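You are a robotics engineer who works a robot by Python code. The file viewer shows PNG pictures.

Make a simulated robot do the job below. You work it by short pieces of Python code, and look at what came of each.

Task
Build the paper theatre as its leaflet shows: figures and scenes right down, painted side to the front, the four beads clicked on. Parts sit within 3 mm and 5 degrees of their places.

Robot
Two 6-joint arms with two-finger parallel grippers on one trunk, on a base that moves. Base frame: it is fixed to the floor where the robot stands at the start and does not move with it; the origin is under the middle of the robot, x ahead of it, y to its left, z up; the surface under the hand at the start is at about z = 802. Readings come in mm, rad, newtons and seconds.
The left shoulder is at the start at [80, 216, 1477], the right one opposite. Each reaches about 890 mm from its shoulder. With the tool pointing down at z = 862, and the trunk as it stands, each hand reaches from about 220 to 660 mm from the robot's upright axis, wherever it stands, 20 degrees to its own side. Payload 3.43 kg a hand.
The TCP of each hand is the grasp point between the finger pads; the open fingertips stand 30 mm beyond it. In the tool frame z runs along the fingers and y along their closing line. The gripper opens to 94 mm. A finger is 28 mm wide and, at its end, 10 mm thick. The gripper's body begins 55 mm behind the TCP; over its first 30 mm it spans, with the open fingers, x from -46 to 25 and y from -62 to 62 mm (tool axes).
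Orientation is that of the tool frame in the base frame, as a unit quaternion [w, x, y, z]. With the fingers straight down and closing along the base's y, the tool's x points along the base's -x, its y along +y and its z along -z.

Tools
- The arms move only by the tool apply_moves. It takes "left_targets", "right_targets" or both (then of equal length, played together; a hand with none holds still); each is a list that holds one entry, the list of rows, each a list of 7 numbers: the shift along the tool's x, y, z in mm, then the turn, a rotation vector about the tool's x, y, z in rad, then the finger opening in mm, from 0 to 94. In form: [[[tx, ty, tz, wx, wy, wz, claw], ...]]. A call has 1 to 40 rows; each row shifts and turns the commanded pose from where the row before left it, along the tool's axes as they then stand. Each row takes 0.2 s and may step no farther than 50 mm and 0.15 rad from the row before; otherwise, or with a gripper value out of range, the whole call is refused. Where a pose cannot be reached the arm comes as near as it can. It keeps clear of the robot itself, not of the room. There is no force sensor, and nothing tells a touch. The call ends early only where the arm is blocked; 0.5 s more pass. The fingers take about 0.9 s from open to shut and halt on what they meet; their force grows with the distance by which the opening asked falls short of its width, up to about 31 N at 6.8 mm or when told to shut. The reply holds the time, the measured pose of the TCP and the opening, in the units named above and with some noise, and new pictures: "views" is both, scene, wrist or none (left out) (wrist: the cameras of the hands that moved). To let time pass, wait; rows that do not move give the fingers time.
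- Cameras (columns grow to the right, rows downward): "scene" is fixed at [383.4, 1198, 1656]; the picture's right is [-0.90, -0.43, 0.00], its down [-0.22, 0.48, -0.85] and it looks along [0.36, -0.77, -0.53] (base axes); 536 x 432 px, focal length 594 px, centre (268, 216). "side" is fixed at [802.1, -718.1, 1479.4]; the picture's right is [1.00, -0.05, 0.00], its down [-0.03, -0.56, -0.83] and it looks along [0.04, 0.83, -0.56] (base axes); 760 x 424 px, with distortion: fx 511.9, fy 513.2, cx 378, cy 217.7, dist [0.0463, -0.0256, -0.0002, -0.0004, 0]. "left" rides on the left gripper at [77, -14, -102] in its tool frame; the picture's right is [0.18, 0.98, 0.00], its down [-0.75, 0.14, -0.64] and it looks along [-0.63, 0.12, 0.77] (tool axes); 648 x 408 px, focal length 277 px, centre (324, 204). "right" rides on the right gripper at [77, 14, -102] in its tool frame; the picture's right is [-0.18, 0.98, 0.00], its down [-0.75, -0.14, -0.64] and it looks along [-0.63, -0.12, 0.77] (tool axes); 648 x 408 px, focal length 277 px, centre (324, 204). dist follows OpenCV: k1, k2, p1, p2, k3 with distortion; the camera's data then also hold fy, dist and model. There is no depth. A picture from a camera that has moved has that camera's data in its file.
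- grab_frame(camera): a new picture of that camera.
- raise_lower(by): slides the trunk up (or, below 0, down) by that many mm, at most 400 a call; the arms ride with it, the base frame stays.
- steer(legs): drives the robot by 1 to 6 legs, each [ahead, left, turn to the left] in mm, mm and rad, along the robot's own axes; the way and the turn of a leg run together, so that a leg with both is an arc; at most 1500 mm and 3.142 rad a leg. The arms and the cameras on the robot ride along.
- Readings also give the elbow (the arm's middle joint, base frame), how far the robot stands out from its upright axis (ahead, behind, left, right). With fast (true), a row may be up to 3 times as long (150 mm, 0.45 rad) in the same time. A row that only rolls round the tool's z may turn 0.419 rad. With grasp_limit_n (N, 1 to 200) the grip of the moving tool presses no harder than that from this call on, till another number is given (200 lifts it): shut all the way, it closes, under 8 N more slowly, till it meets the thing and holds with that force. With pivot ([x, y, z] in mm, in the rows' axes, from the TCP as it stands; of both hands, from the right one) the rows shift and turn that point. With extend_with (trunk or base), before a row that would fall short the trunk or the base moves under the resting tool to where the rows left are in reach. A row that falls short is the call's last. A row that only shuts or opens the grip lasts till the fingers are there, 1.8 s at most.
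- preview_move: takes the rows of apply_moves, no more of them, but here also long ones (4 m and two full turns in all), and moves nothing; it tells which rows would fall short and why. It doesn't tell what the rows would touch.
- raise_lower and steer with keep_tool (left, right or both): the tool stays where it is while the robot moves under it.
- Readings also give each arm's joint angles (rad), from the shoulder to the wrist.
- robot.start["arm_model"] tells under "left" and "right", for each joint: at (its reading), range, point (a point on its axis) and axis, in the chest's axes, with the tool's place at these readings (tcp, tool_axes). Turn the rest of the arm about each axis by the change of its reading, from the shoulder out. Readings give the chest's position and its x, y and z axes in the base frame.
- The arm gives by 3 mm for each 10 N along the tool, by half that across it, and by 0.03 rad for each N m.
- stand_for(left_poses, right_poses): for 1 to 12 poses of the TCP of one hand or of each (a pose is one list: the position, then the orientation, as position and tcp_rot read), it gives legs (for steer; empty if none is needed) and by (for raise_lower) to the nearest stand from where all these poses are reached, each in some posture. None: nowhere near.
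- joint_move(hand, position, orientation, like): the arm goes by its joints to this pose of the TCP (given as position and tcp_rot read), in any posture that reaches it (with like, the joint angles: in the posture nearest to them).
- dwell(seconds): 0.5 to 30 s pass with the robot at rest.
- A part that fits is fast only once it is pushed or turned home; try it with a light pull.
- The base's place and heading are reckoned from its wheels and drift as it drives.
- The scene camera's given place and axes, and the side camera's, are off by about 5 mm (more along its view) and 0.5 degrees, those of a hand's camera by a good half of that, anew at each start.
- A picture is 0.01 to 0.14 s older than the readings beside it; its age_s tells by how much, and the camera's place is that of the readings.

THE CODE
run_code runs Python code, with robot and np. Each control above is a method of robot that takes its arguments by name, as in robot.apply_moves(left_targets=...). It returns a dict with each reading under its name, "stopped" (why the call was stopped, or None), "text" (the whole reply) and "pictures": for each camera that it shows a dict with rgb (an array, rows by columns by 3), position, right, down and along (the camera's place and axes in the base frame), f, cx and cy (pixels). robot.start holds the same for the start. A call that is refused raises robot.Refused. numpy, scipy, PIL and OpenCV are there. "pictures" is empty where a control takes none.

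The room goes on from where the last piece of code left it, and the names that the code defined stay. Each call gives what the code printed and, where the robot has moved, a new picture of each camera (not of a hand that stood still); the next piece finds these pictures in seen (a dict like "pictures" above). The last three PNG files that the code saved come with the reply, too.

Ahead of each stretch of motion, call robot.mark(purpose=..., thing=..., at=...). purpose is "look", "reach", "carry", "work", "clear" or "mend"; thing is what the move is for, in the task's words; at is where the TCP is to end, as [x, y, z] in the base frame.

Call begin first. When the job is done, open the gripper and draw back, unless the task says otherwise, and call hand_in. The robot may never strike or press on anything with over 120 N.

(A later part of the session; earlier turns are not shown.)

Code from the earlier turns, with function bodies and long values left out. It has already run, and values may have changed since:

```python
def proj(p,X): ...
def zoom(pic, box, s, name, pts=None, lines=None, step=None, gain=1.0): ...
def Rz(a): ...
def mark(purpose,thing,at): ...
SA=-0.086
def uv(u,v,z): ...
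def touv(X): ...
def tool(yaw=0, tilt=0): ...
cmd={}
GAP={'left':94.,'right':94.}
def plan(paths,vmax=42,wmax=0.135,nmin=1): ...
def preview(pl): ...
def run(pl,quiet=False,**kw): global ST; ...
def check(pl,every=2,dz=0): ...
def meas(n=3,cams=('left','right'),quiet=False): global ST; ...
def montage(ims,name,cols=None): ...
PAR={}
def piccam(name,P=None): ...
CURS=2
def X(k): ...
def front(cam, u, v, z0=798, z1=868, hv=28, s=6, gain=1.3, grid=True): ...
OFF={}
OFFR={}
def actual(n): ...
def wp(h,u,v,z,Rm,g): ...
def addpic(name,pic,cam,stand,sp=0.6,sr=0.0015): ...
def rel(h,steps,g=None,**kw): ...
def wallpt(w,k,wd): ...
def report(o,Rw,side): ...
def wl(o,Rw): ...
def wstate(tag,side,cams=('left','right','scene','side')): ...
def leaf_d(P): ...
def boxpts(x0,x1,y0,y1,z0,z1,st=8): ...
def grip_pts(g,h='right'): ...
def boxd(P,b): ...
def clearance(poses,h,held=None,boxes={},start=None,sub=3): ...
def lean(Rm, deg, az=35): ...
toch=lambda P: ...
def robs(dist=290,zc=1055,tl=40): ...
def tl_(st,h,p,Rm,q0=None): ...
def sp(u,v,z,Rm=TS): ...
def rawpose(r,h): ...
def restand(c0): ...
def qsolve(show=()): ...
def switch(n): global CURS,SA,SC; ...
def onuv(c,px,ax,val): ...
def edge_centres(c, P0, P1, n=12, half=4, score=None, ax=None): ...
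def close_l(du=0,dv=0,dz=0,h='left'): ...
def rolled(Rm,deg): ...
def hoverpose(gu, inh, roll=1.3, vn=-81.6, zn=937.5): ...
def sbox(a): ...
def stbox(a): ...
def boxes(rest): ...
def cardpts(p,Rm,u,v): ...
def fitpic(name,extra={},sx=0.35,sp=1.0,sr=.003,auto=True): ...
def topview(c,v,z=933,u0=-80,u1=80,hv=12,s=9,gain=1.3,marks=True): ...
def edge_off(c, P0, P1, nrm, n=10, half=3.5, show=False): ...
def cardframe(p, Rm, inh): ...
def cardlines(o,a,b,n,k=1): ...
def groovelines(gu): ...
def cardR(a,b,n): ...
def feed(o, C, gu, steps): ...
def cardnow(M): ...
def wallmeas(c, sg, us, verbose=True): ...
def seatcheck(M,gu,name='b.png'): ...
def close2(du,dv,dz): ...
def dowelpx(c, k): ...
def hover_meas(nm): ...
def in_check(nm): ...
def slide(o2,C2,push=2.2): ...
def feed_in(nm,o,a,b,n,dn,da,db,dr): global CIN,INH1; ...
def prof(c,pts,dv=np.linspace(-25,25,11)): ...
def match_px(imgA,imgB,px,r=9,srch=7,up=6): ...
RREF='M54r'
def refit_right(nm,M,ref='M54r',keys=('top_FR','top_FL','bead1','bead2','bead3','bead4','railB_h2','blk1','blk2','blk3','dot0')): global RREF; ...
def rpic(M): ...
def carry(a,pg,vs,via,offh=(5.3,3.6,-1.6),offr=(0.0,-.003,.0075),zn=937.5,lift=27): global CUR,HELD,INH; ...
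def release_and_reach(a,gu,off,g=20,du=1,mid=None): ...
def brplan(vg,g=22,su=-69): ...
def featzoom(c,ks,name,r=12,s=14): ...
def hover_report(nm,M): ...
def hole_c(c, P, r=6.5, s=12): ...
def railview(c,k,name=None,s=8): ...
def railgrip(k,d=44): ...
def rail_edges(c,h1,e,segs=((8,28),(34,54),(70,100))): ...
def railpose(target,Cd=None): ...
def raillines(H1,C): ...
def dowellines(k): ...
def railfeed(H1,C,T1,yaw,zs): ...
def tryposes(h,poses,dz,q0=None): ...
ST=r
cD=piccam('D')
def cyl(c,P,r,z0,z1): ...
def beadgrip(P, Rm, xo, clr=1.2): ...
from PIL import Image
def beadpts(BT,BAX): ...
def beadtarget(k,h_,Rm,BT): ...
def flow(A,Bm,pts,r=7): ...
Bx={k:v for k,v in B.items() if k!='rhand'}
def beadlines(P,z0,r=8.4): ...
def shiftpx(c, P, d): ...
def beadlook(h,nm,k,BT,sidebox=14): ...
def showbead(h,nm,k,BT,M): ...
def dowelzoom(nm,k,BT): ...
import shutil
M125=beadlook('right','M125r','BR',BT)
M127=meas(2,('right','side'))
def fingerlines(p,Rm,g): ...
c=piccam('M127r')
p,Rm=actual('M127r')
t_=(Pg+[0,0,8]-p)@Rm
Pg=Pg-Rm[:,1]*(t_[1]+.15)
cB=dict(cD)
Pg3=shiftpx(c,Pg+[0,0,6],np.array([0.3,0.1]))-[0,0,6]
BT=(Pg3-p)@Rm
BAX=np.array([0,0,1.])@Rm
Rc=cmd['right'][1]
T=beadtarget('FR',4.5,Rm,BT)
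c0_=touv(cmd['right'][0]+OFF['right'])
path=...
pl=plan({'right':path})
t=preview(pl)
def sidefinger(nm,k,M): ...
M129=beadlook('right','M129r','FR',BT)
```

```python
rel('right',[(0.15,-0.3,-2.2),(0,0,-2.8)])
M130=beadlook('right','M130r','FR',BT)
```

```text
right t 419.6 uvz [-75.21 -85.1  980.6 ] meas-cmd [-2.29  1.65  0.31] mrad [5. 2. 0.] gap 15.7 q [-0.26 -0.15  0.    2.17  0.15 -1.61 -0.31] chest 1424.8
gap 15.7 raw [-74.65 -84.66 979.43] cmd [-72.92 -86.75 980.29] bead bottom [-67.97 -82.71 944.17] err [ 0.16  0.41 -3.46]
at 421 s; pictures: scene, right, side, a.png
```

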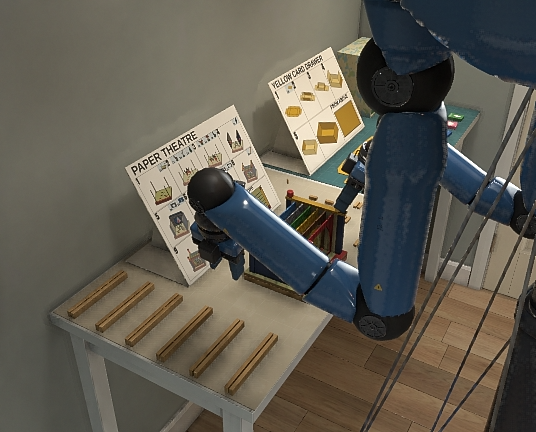

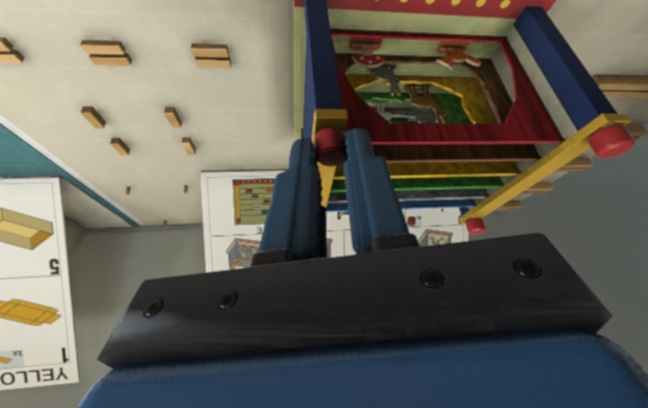

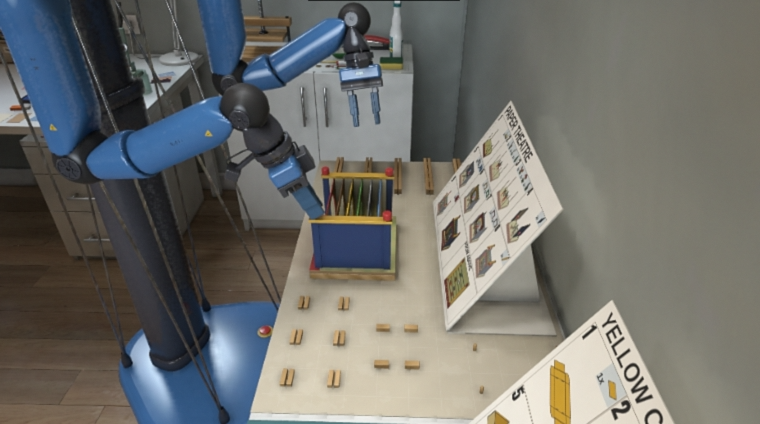

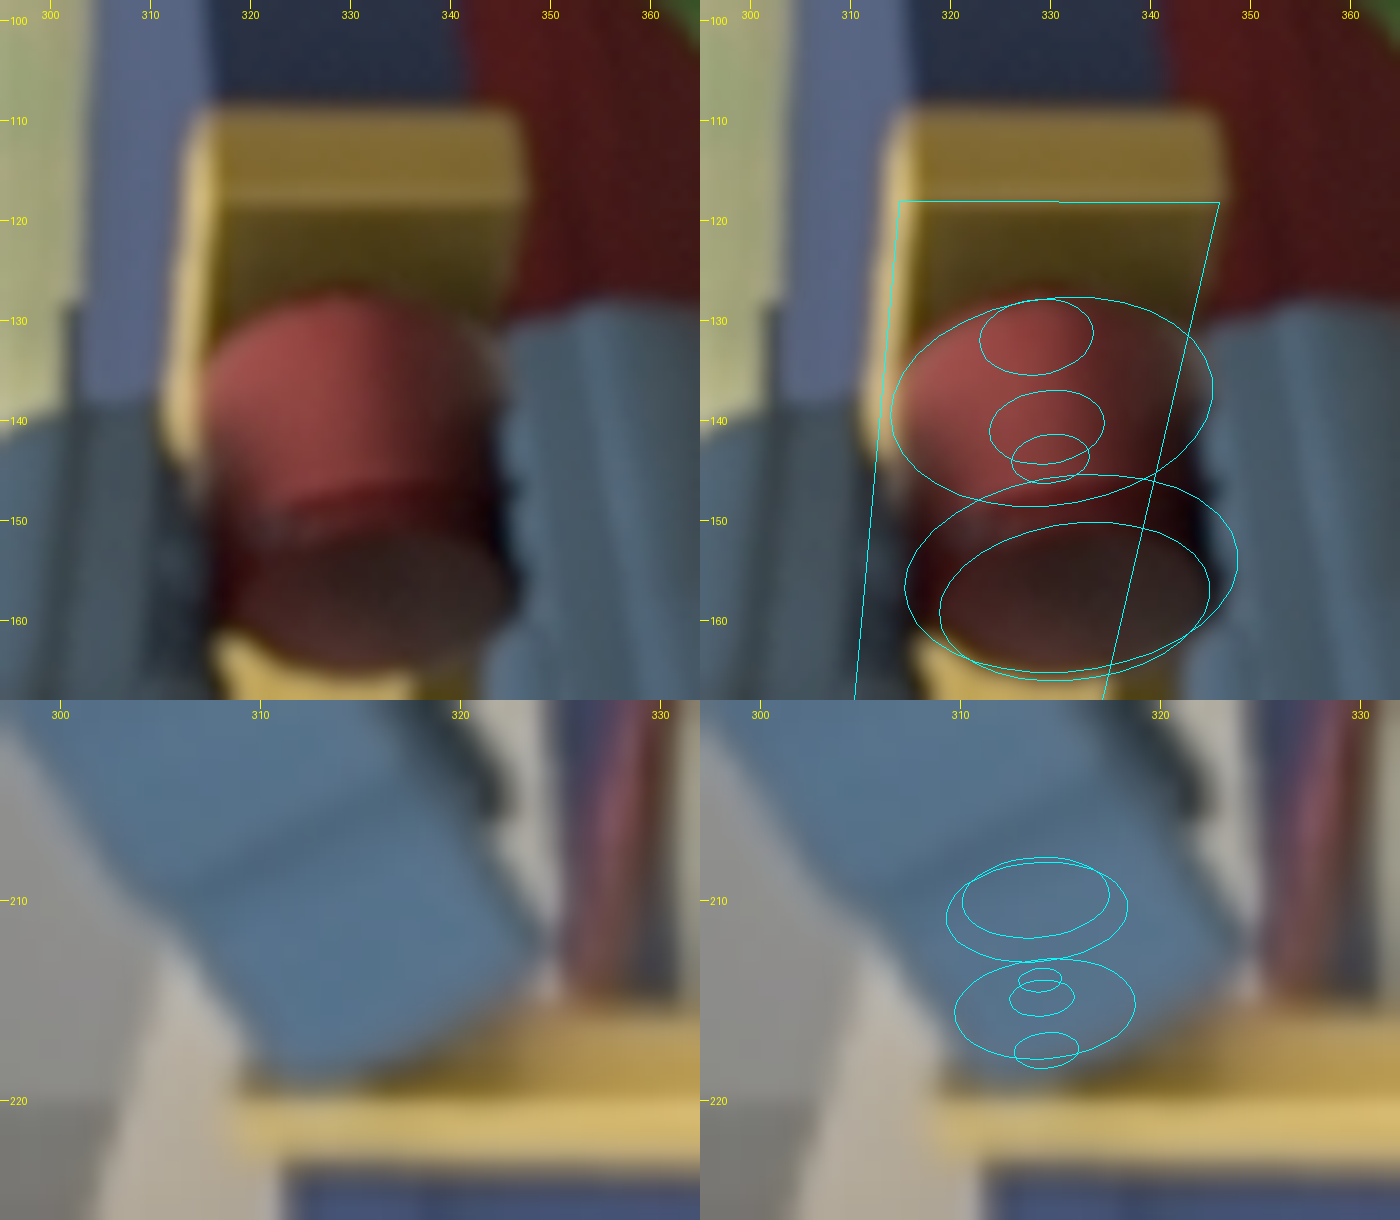

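```python
mark('work','bead',uv(-74.8,-84.8,974.8))
rel('right',[(0,0,-3.3),(0.3,0.1,-3.0),(0.4,0.1,-2.6)])
M131=beadlook('right','M131r','FR',BT)
shutil.copy('a.png','b.png')
mark('work','bead',uv(-74.8,-84.8,976.5))
rel('right',[(-0.7,-0.2,4.4),(0,0,3.3)])
M132=beadlook('right','M132r','FR',BT)
print('hand',flow(M131['right'],M132['right'],[(332,151),(316,122),(346,122),(612,145),(211,57),(250,200)],r=5))
print('side',flow(M130['side'],M132['side'],[(394,270),(324,171),(387,216),(311,223),(412,364),(312,277)],r=4))
```

```text
right t 421.8 uvz [-73.58 -85.48 975.9 ] meas-cmd [-1.36  1.07  4.51] mrad [ 6. -6.  0.] gap 15.7 q [-0.26 -0.15  0.    2.16  0.15 -1.59 -0.31] chest 1424.4
gap 15.7 raw [-73.58 -85.01 976.37] cmd [-72.22 -86.55 971.39] bead bottom [-66.61 -83.08 941.16] err [ 1.52  0.04 -6.47]
right t 424.2 uvz [-72.28 -85.39 978.5 ] meas-cmd [ 0.64  1.36 -0.59] mrad [ 3. -0. -0.] gap 15.7 q [-0.26 -0.15  0.    2.16  0.14 -1.6  -0.3 ] chest 1423.7
gap 15.7 raw [-72.47 -84.8  977.84] cmd [-72.92 -86.75 979.09] bead bottom [-65.73 -82.94 942.58] err [ 2.39  0.18 -5.05]
hand [[-0.03, 0.14], [0.14, 0.25], [0.19, 0.21], [1.28, 0.11], [-6.89, -0.98], [0.24, 0.64]]
side [[0.15, 0.05], [0.49, -0.37], [0.74, -0.03], [0.89, -0.09], [-0.06, -0.01], [-0.05, -0.26]]
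at 426 s; pictures: scene, side, b.png, a.png
```

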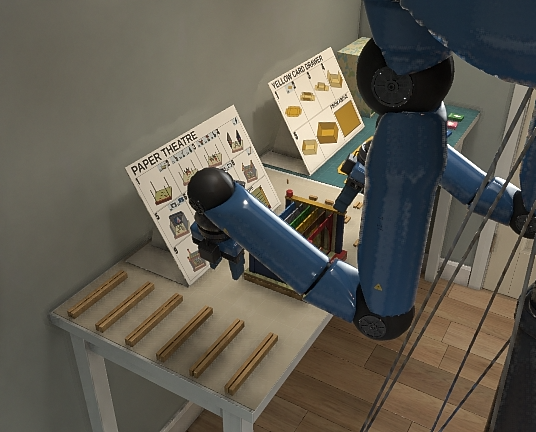

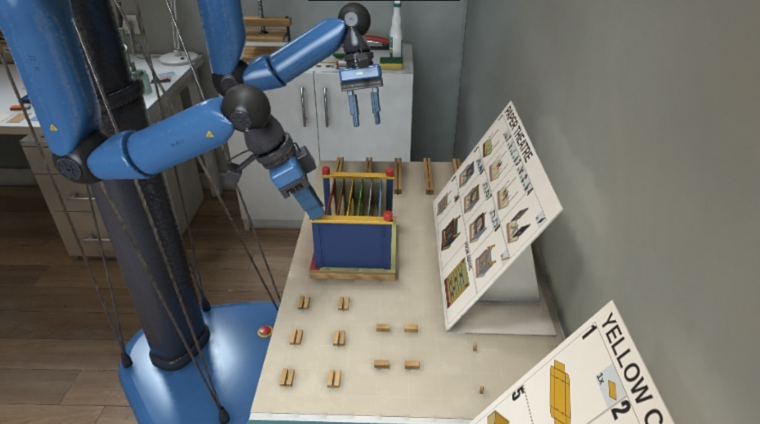

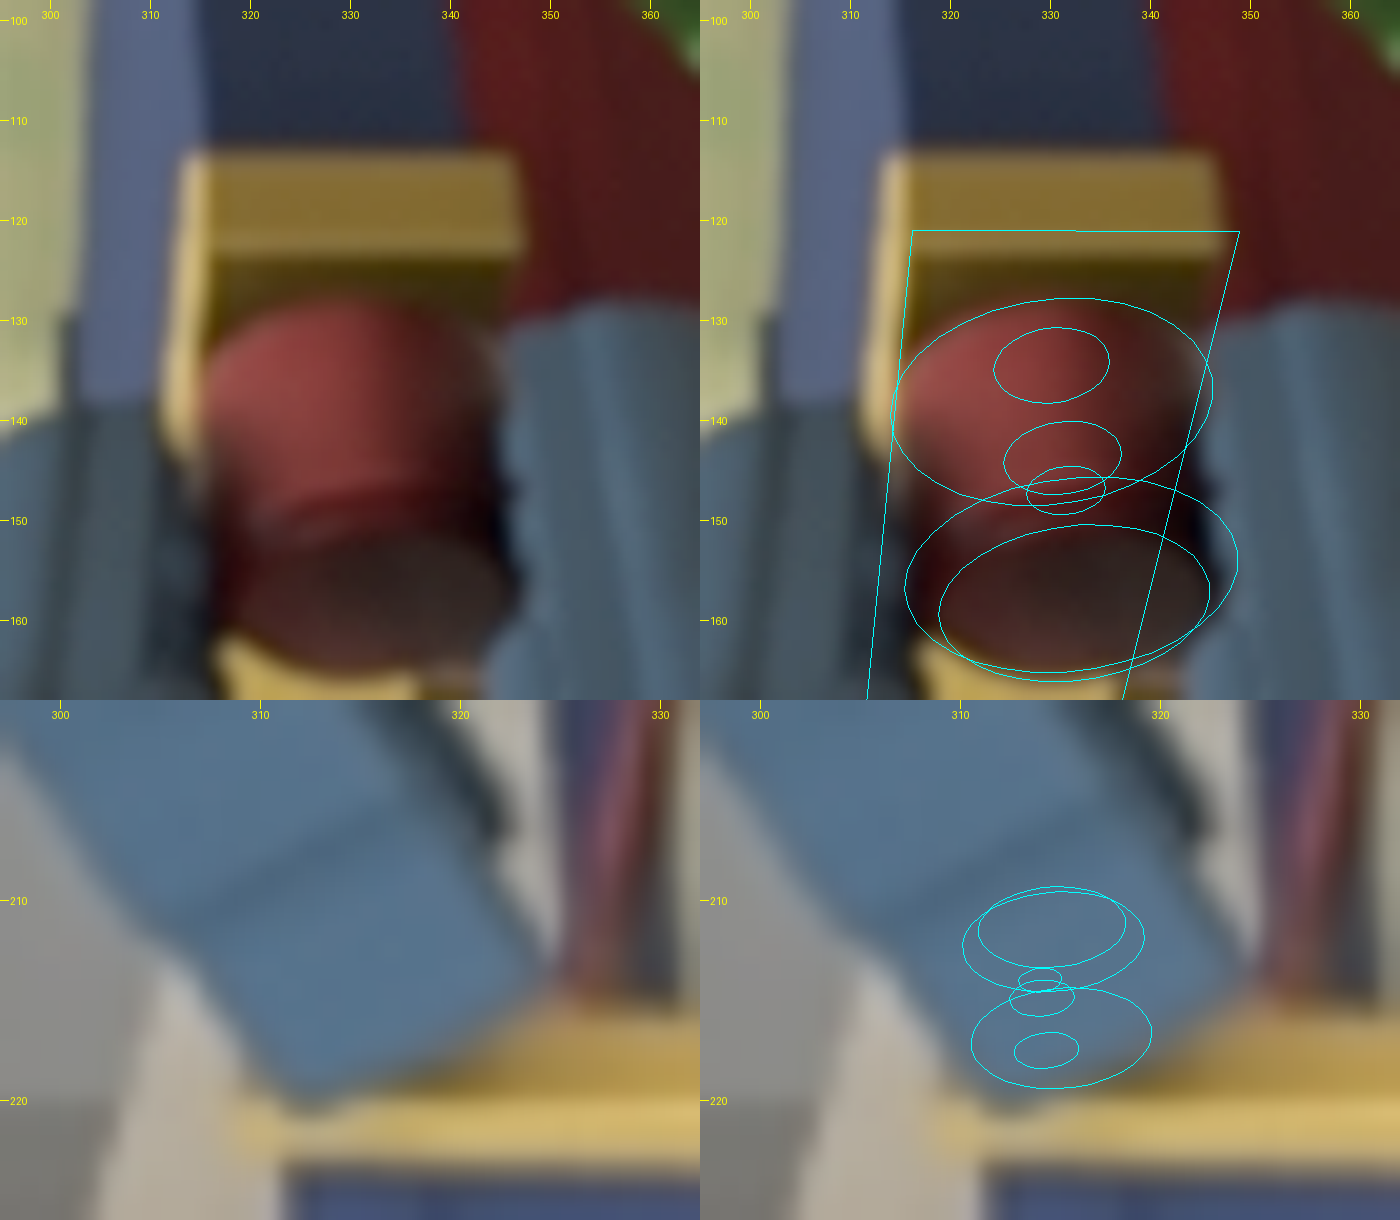

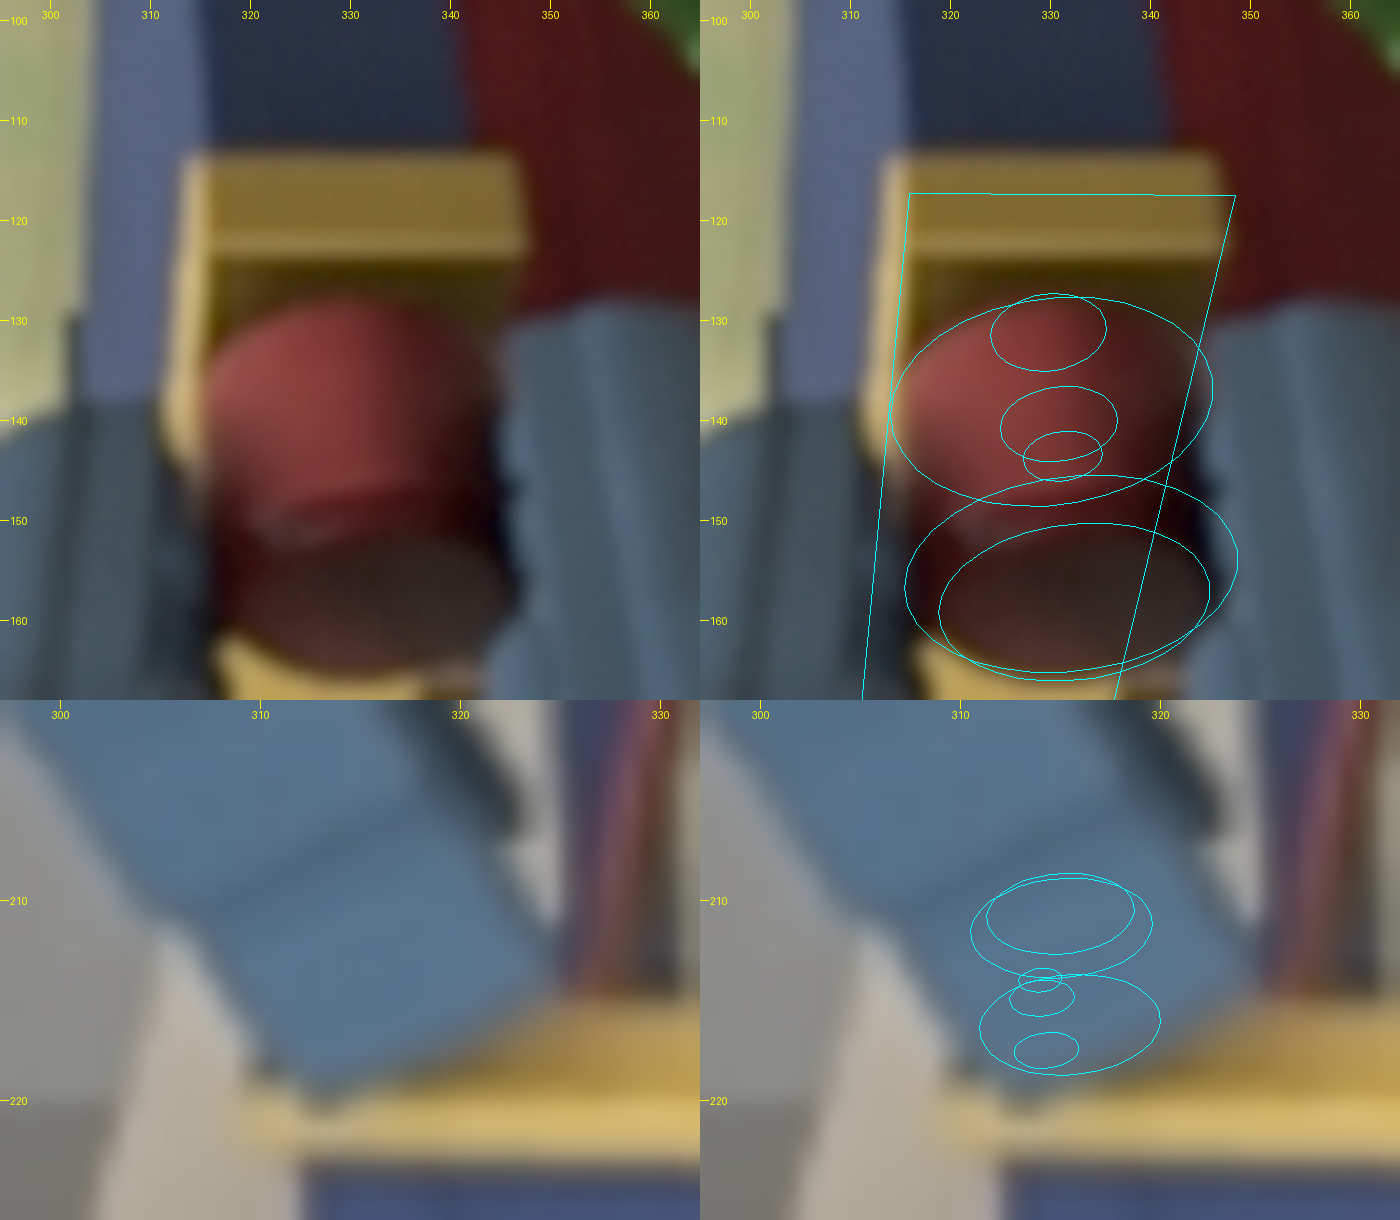

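```python
def rail3(s):
    return [[uv(-78,75*s,z),uv(78,75*s,z),uv(78,91*s,z),uv(-78,91*s,z),uv(-78,75*s,z)] for z in (939.6,934)]
for nm in ('M128r','M131r'):
    try: fitpic(nm)
    except Exception as e: print(e)
ims=[]
for nm in ('M128r','M131r'):
    c=piccam(nm); q=proj(c,X('top_FL'))[0]; x0,y0=int(q[0]),int(q[1])
    ims+=[zoom(c,(x0-32,y0-32,x0+32,y0+20),12,None,gain=1.3),zoom(c,(x0-32,y0-32,x0+32,y0+20),12,None,gain=1.3,lines=rail3(1)+beadlines(X('top_FL')+Rz(SA)@[0.8,0,0],939.6))]
montage(ims,'a.png',cols=2)
c=piccam('M131r'); p,Rm=actual('M131r'); print(touv(p+Rm@BT))
c=piccam('M128r'); p,Rm=actual('M128r'); print(touv(p+Rm@BT))
```

```text
operands could not be broadcast together with shapes (1,0) (3,) 
operands could not be broadcast together with shapes (1,0) (3,) 
[-66.61 -83.08 941.16]
[-70.31 -82.53 950.89]
at 426 s; pictures: a.png
```

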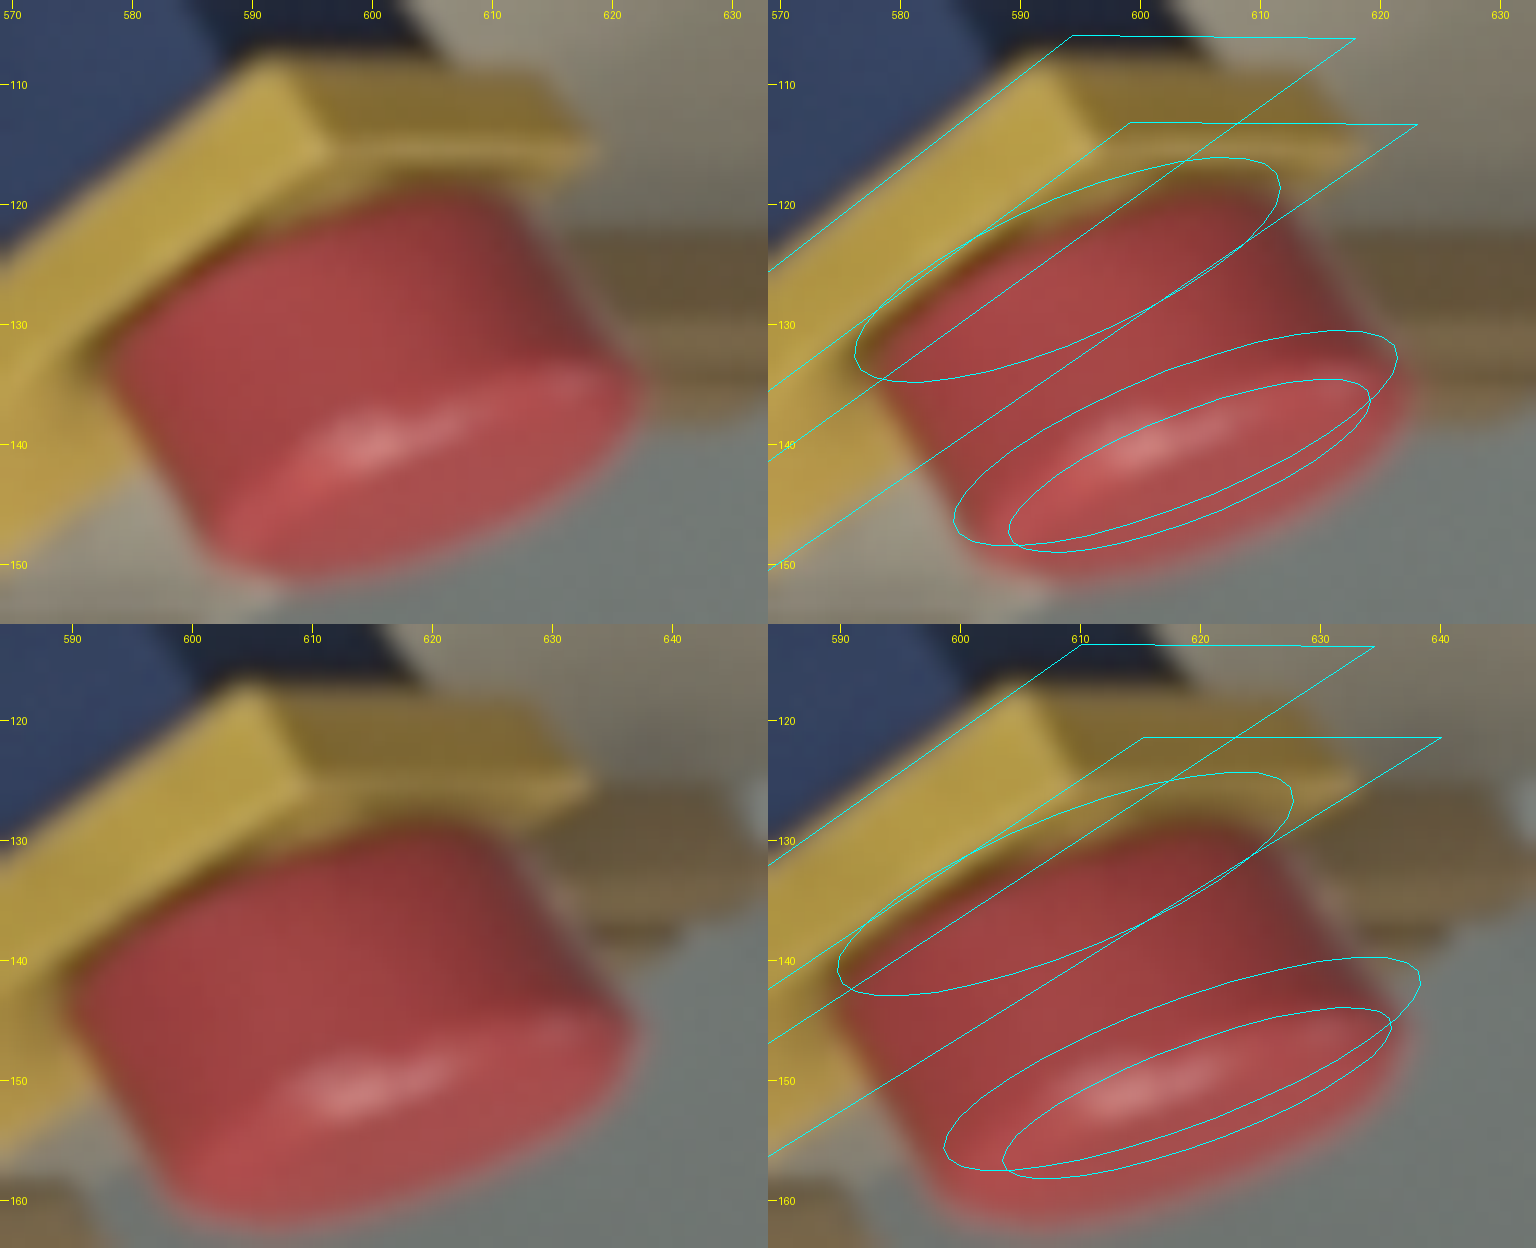

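```python
rel('right',[(-1.2,0,1.2),(-0.2,0,1.3)])
M133=beadlook('right','M133r','FR',BT)
print('hand',flow(M131['right'],M133['right'],[(332,151),(316,122),(346,122),(612,145),(250,200)],r=5))
print('side',flow(M130['side'],M133['side'],[(394,270),(324,171),(387,216),(311,223),(412,364),(312,277)],r=4))
```

```text
right t 426.4 uvz [-74.3  -85.23 979.5 ] meas-cmd [ 0.02  1.52 -2.09] mrad [ 3.  3. -2.] gap 15.7 q [-0.26 -0.15  0.    2.17  0.15 -1.61 -0.31] chest 1423.8
gap 15.7 raw [-74.21 -84.73 978.51] cmd [-74.32 -86.75 981.59] bead bottom [-67.59 -82.85 943.23] err [ 0.54  0.27 -4.4 ]
hand [[0.38, 0.16], [0.24, 0.23], [0.33, 0.11], [-1.37, 0.82], [0.15, -0.05]]
side [[-0.65, 0.25], [0.33, -0.78], [0.18, 0.03], [0.03, -0.78], [-0.02, -0.0], [-1.04, -0.37]]
at 428 s; pictures: scene, side, a.png
```

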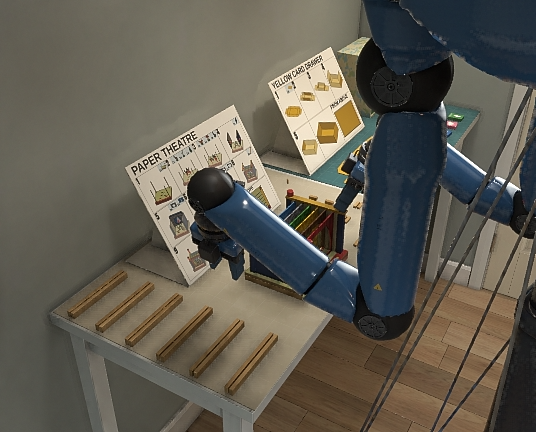

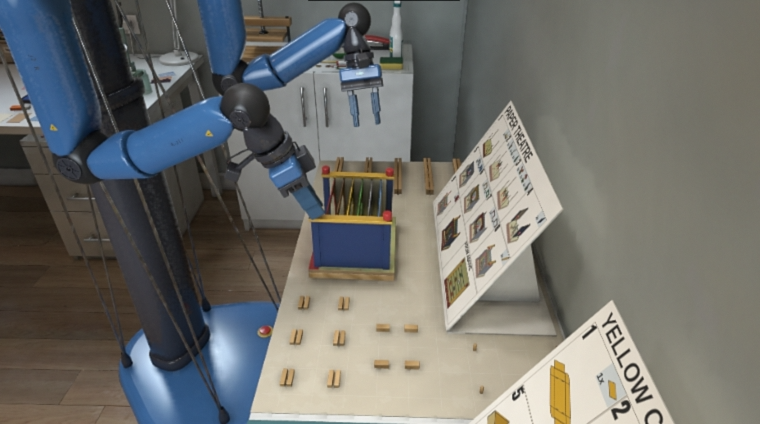

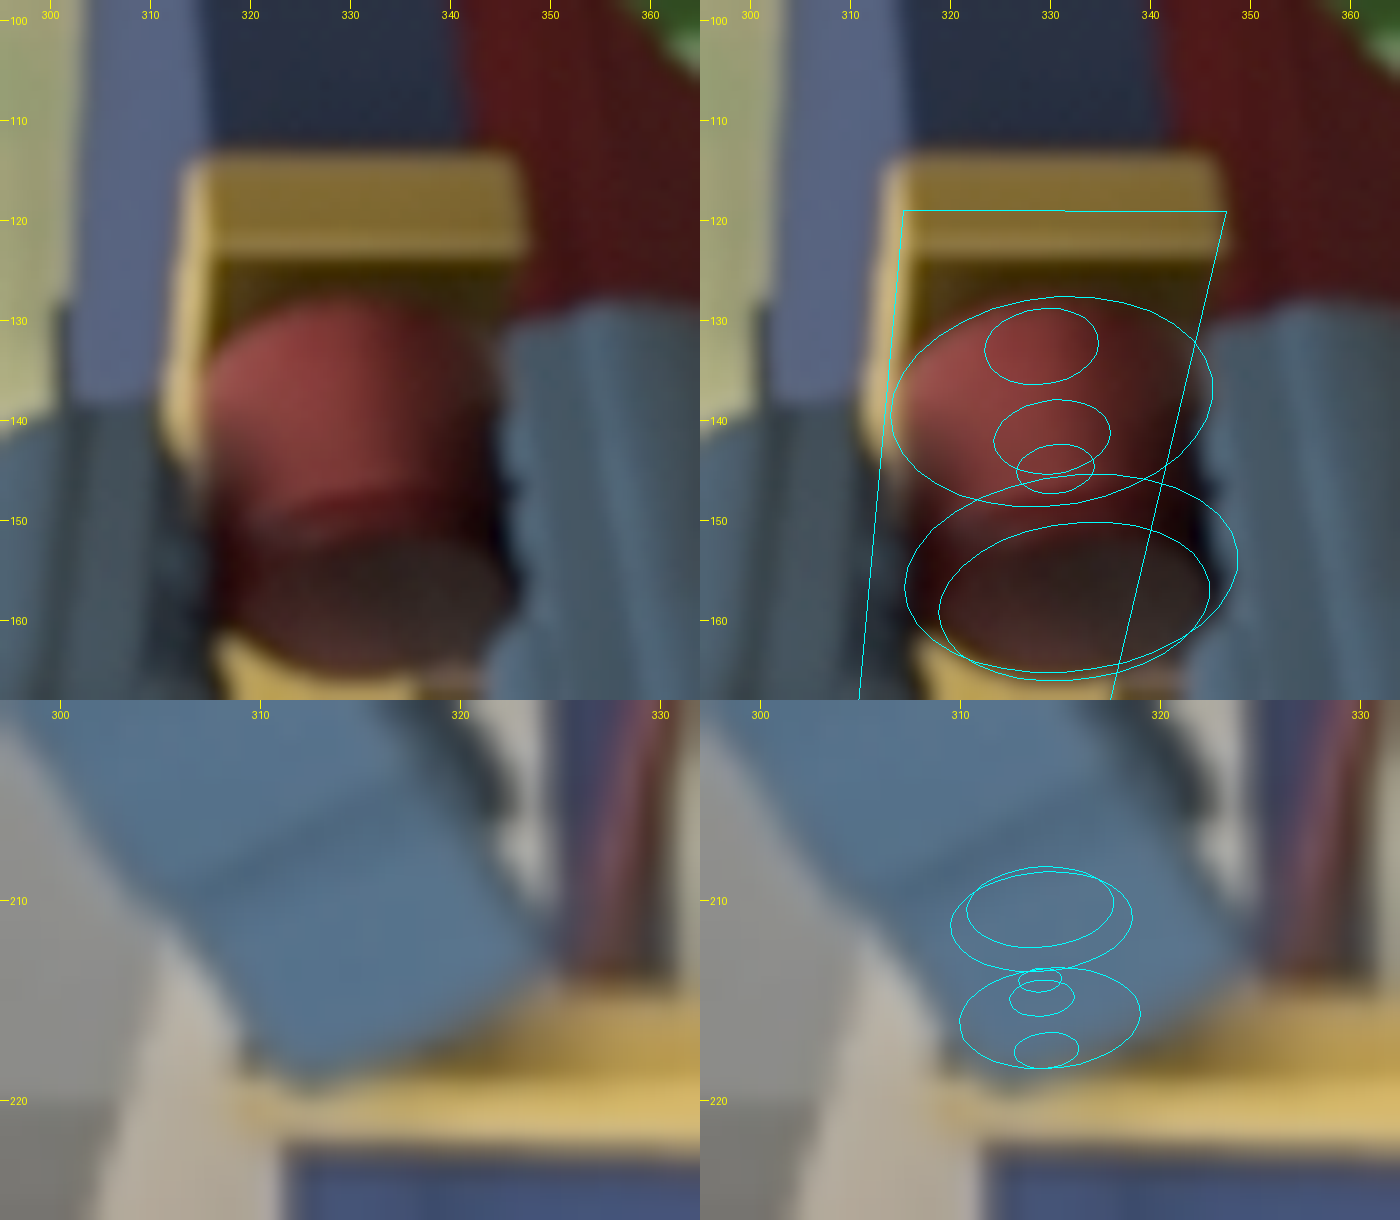

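```python
mark('clear','bead',uv(-170,-30,1022))
p_,R_=cmd['right']; p1=p_+Rz(SA)@[0.2,0,-2.2]; p2=p_+Rz(SA)@[0.3,0,-3.9]
save=(dict(cmd),dict(GAP)); cmd['right']=(p2,R_); GAP['right']=32
OFF['right']=Rz(SA)@np.array([-1.5,1.6,-1.2]); r0=touv(p2+OFF['right'])
pathR=[wp('right',r0[0]-6,r0[1]-1,r0[2]+17,R_,32),wp('right',r0[0]-35,r0[1]+6,1008,tool(12,29),45),wp('right',-168,-25,1024,tool(0,40),80)]
pl=plan({'right':pathR}); Bx['beadFR']=(-78,-60,-92,-74,939,954); clearance(pl['right'],'right',boxes=Bx); t=preview(pl); print(t); check(pl)
cmd.update(save[0]); GAP.update(save[1])
if t.startswith('every'):
    run({'right':[(p1,R_,0),(p2,R_,0),(p2,R_,0),(p2,R_,32),(p2,R_,32),(p2,R_,32)]})
    assert ST['right_finger_gap']>27
    run(pl)
    M134=meas(3,('right','side','scene'))
    addpic('M134r',M134['right'],'right',CURS)
    im=Image.fromarray(M134['right']['rgb']).rotate(180).crop((140,200,430,408)).resize((1450,1040),Image.BICUBIC)
    a=(255*(np.array(im)/255.)**(1/1.4)).astype(np.uint8); Image.fromarray(a).save('a.png')
    cD['rgb']=M134['side']['rgb']
    zoom(cD,(300,155,410,290),8,'b.png',gain=1.2)
```

```text
{'hand/wallR': (19.4, 0), 'hand/FR': (14.6, 0), 'hand/placed': (29.3, 0), 'hand/railR': (12.0, 0), 'hand/beadFR': (6.4, 0)}
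every row is in reach
right 0 [-81.76 -87.65 996.6 ] tip [-69.48 -84.37 969.42] q [-0.25 -0.16  0.    2.23  0.15 -1.66 -0.31] err 0.0 elb [  60.81 -220.36 -363.52]
right 2 [-138.96  -62.35 1019.57] tip [-122.28  -60.28  994.72] q [-0.38 -0.41  0.    2.46  0.05 -1.45 -0.08] err 0.0 elb [ -23.95 -257.2  -346.52]
right 4 [-166.5  -26.6 1025.2] tip [-147.22  -26.6  1002.22] q [-0.73 -0.54  0.    2.5  -0.25 -1.31  0.37] err 0.0 elb [ -35.4  -317.61 -330.  ]
right t 429.5 uvz [-74.72 -84.96 975.5 ] meas-cmd [-0.7   1.79 -2.19] mrad [ 4. -0. -2.] gap 31.7 q [-0.26 -0.15  0.    2.17  0.14 -1.6  -0.3 ] chest 1423.7
right t 430.9 uvz [-167.19  -24.86 1022.8 ] meas-cmd [-0.69  1.74 -2.4 ] mrad [ 3. -9. -6.] gap 80.2 q [-0.74 -0.54  0.    2.5  -0.27 -1.3   0.39] chest 1423.7
left uvz [  7.71 275.54 998.9 ] meas-cmd [2.81 3.54 1.5 ] mrad [ 2.7 -3.2  5. ] sd [0.05 0.09 0.  ] gap 39.6 chest 1423.7
right uvz [-166.7   -24.28 1024.18] meas-cmd [-0.2   2.32 -1.02] mrad [ 4.2 -7.2 -2.3] sd [0.37 0.58 1.06] gap 80.2 chest 1423.7
at 432 s; pictures: scene, right, side, a.png, b.png
```

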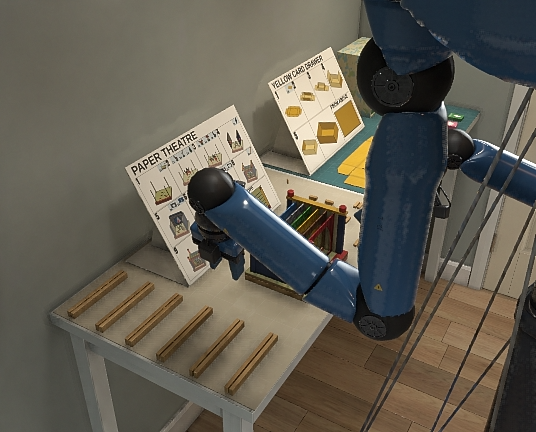

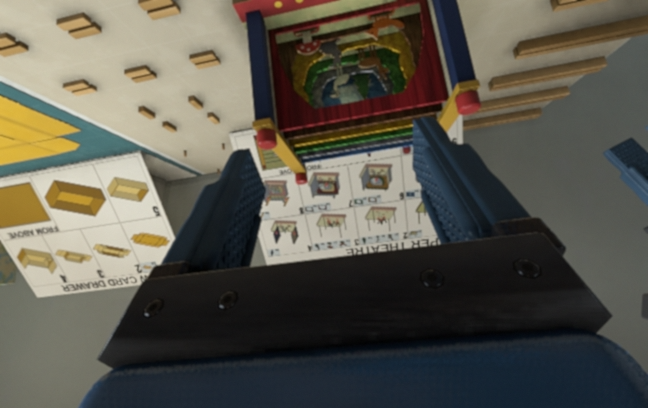

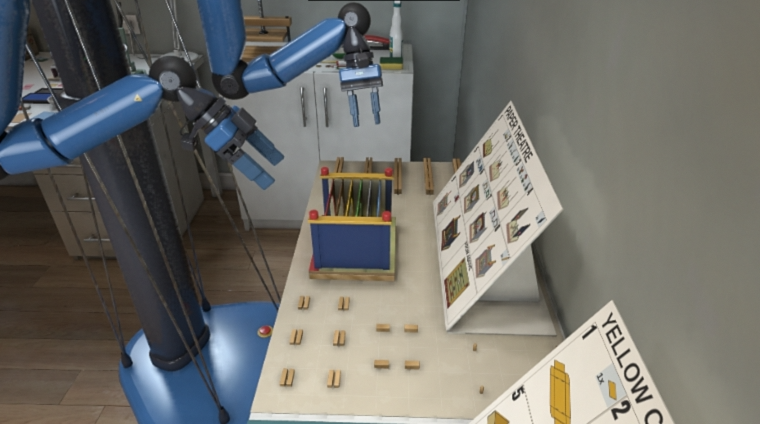

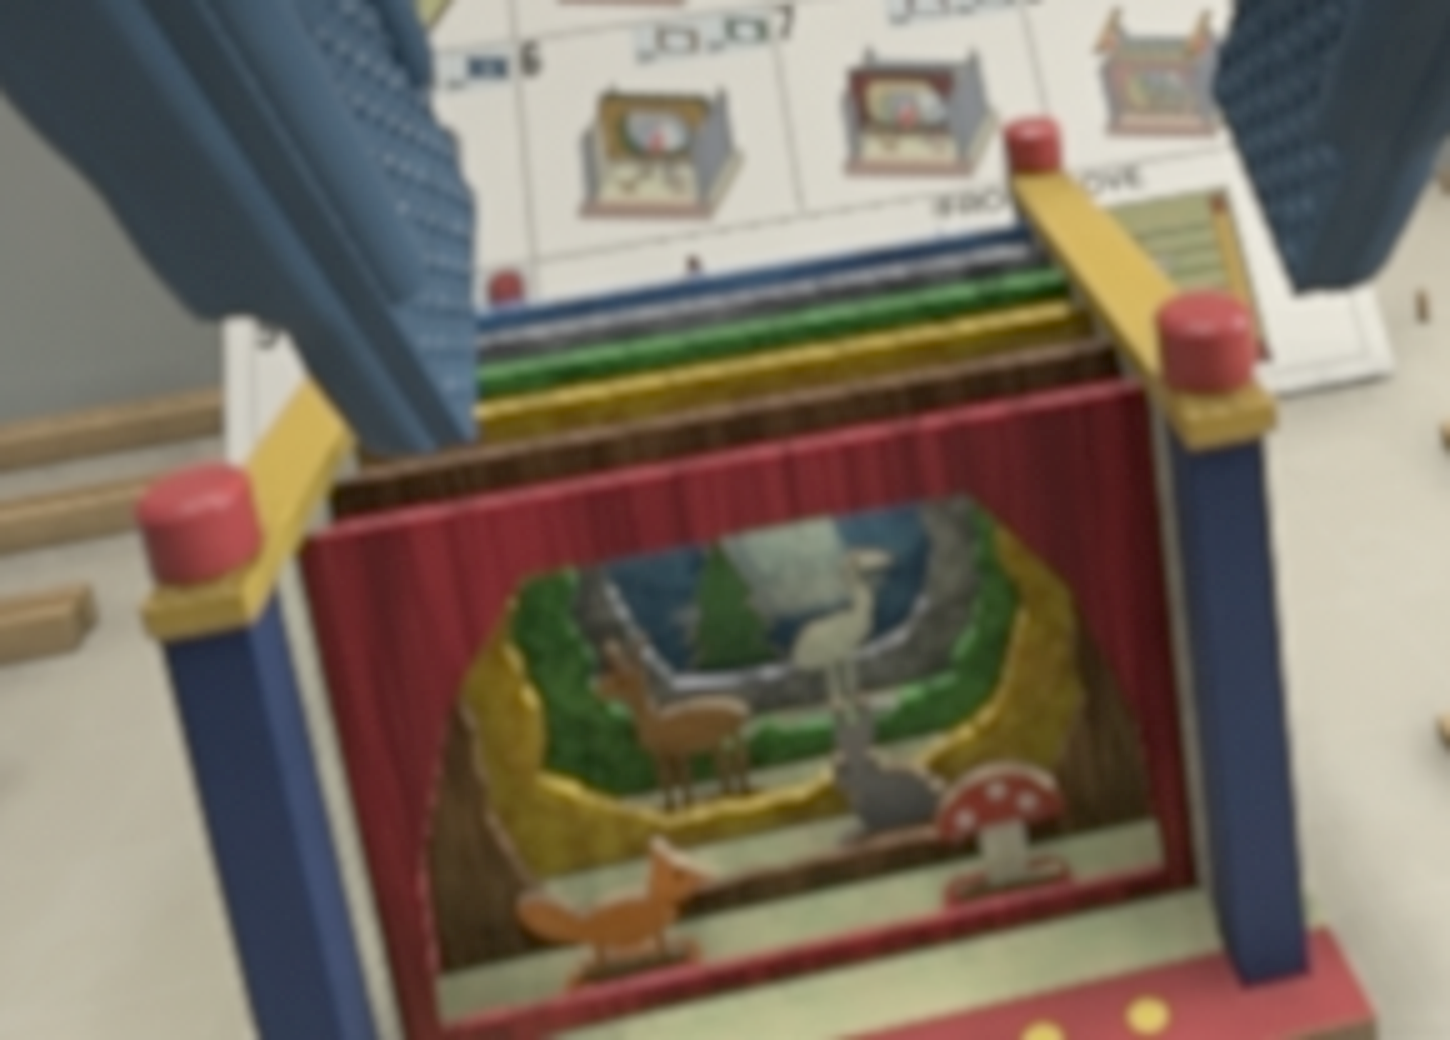

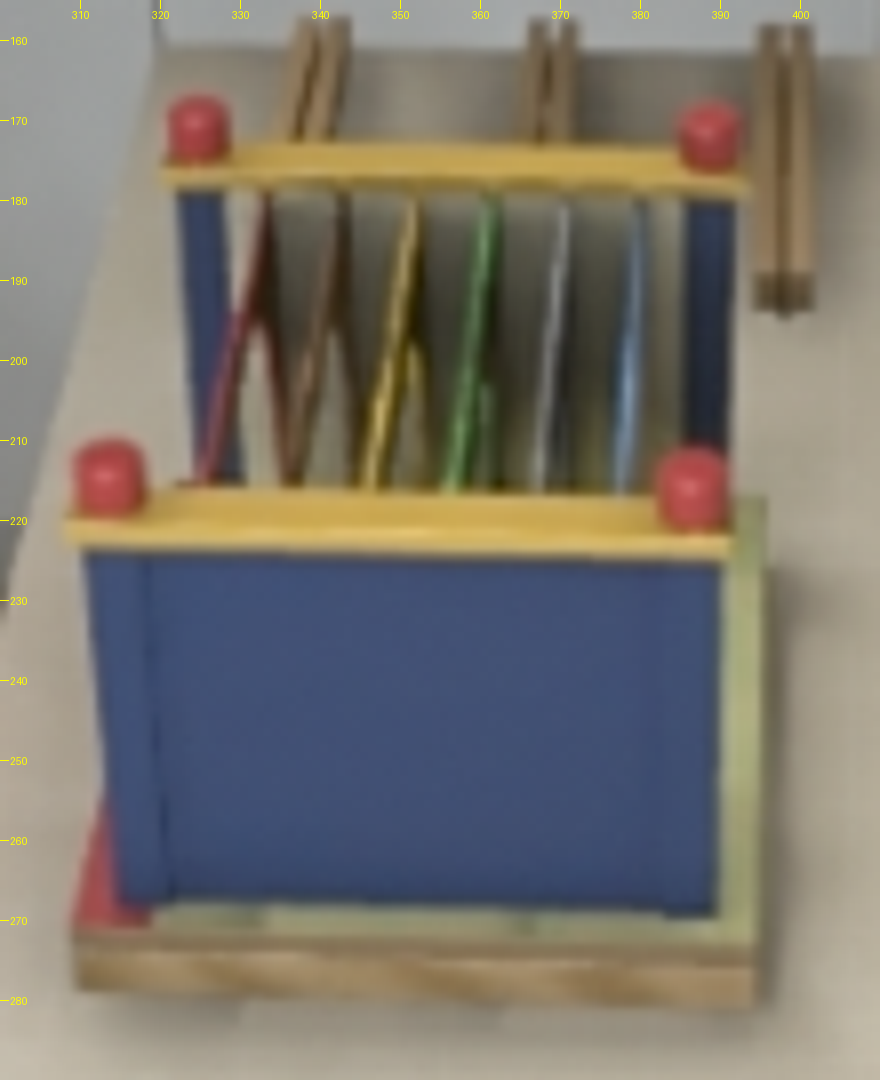

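```python
I=M134['side']['rgb'].astype(float); red=np.clip((I[...,0]-I[...,1])-55,0,None)
for k,(x0,y0) in dict(FL=(325,171),BL=(389,172),FR=(314,214),BR=(387,216)).items():
    w=red[y0-7:y0+7,x0-7:x0+7]; yy,xx=np.mgrid[y0-7:y0+7,x0-7:x0+7]+.5
    m=np.minimum(w,25); q=np.array([(m*xx).sum(),(m*yy).sum()])/m.sum()
    print(k,q,'centre',onuv(cD,q,1,(83 if k[1]=='L' else -83.6)))
try: fitpic('M134r')
except Exception as e: print('fit',e)
c1=piccam('M134r'); c0p=piccam(RREF)
ims=[]
for cc in (c0p,c1):
    ims.append(front(cc,-42,0,z0=815,z1=960,hv=100,s=4,gain=1.5,grid=False))
montage(ims,'a.png')
```

```text
FL [324.55 171.31] centre [-68.71  83.   945.81]
BL [388.65 171.97] centre [ 68.05  83.   946.68]
FR [313.5  215.12] centre [-69.18 -83.6  945.45]
BR [386.39 216.39] centre [ 66.82 -83.6  945.56]
fit operands could not be broadcast together with shapes (1,0) (3,)
at 432 s; pictures: a.png
```

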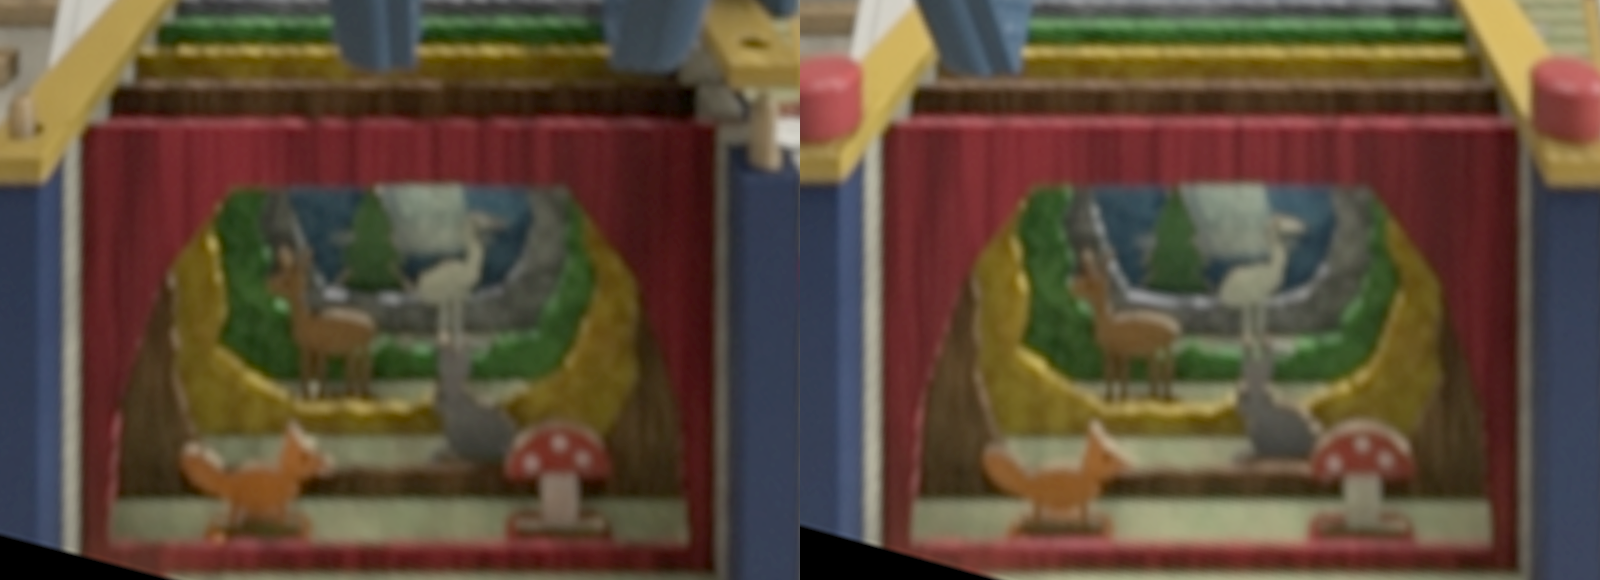

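Request:
hand_in()

```text
Handed in.
```

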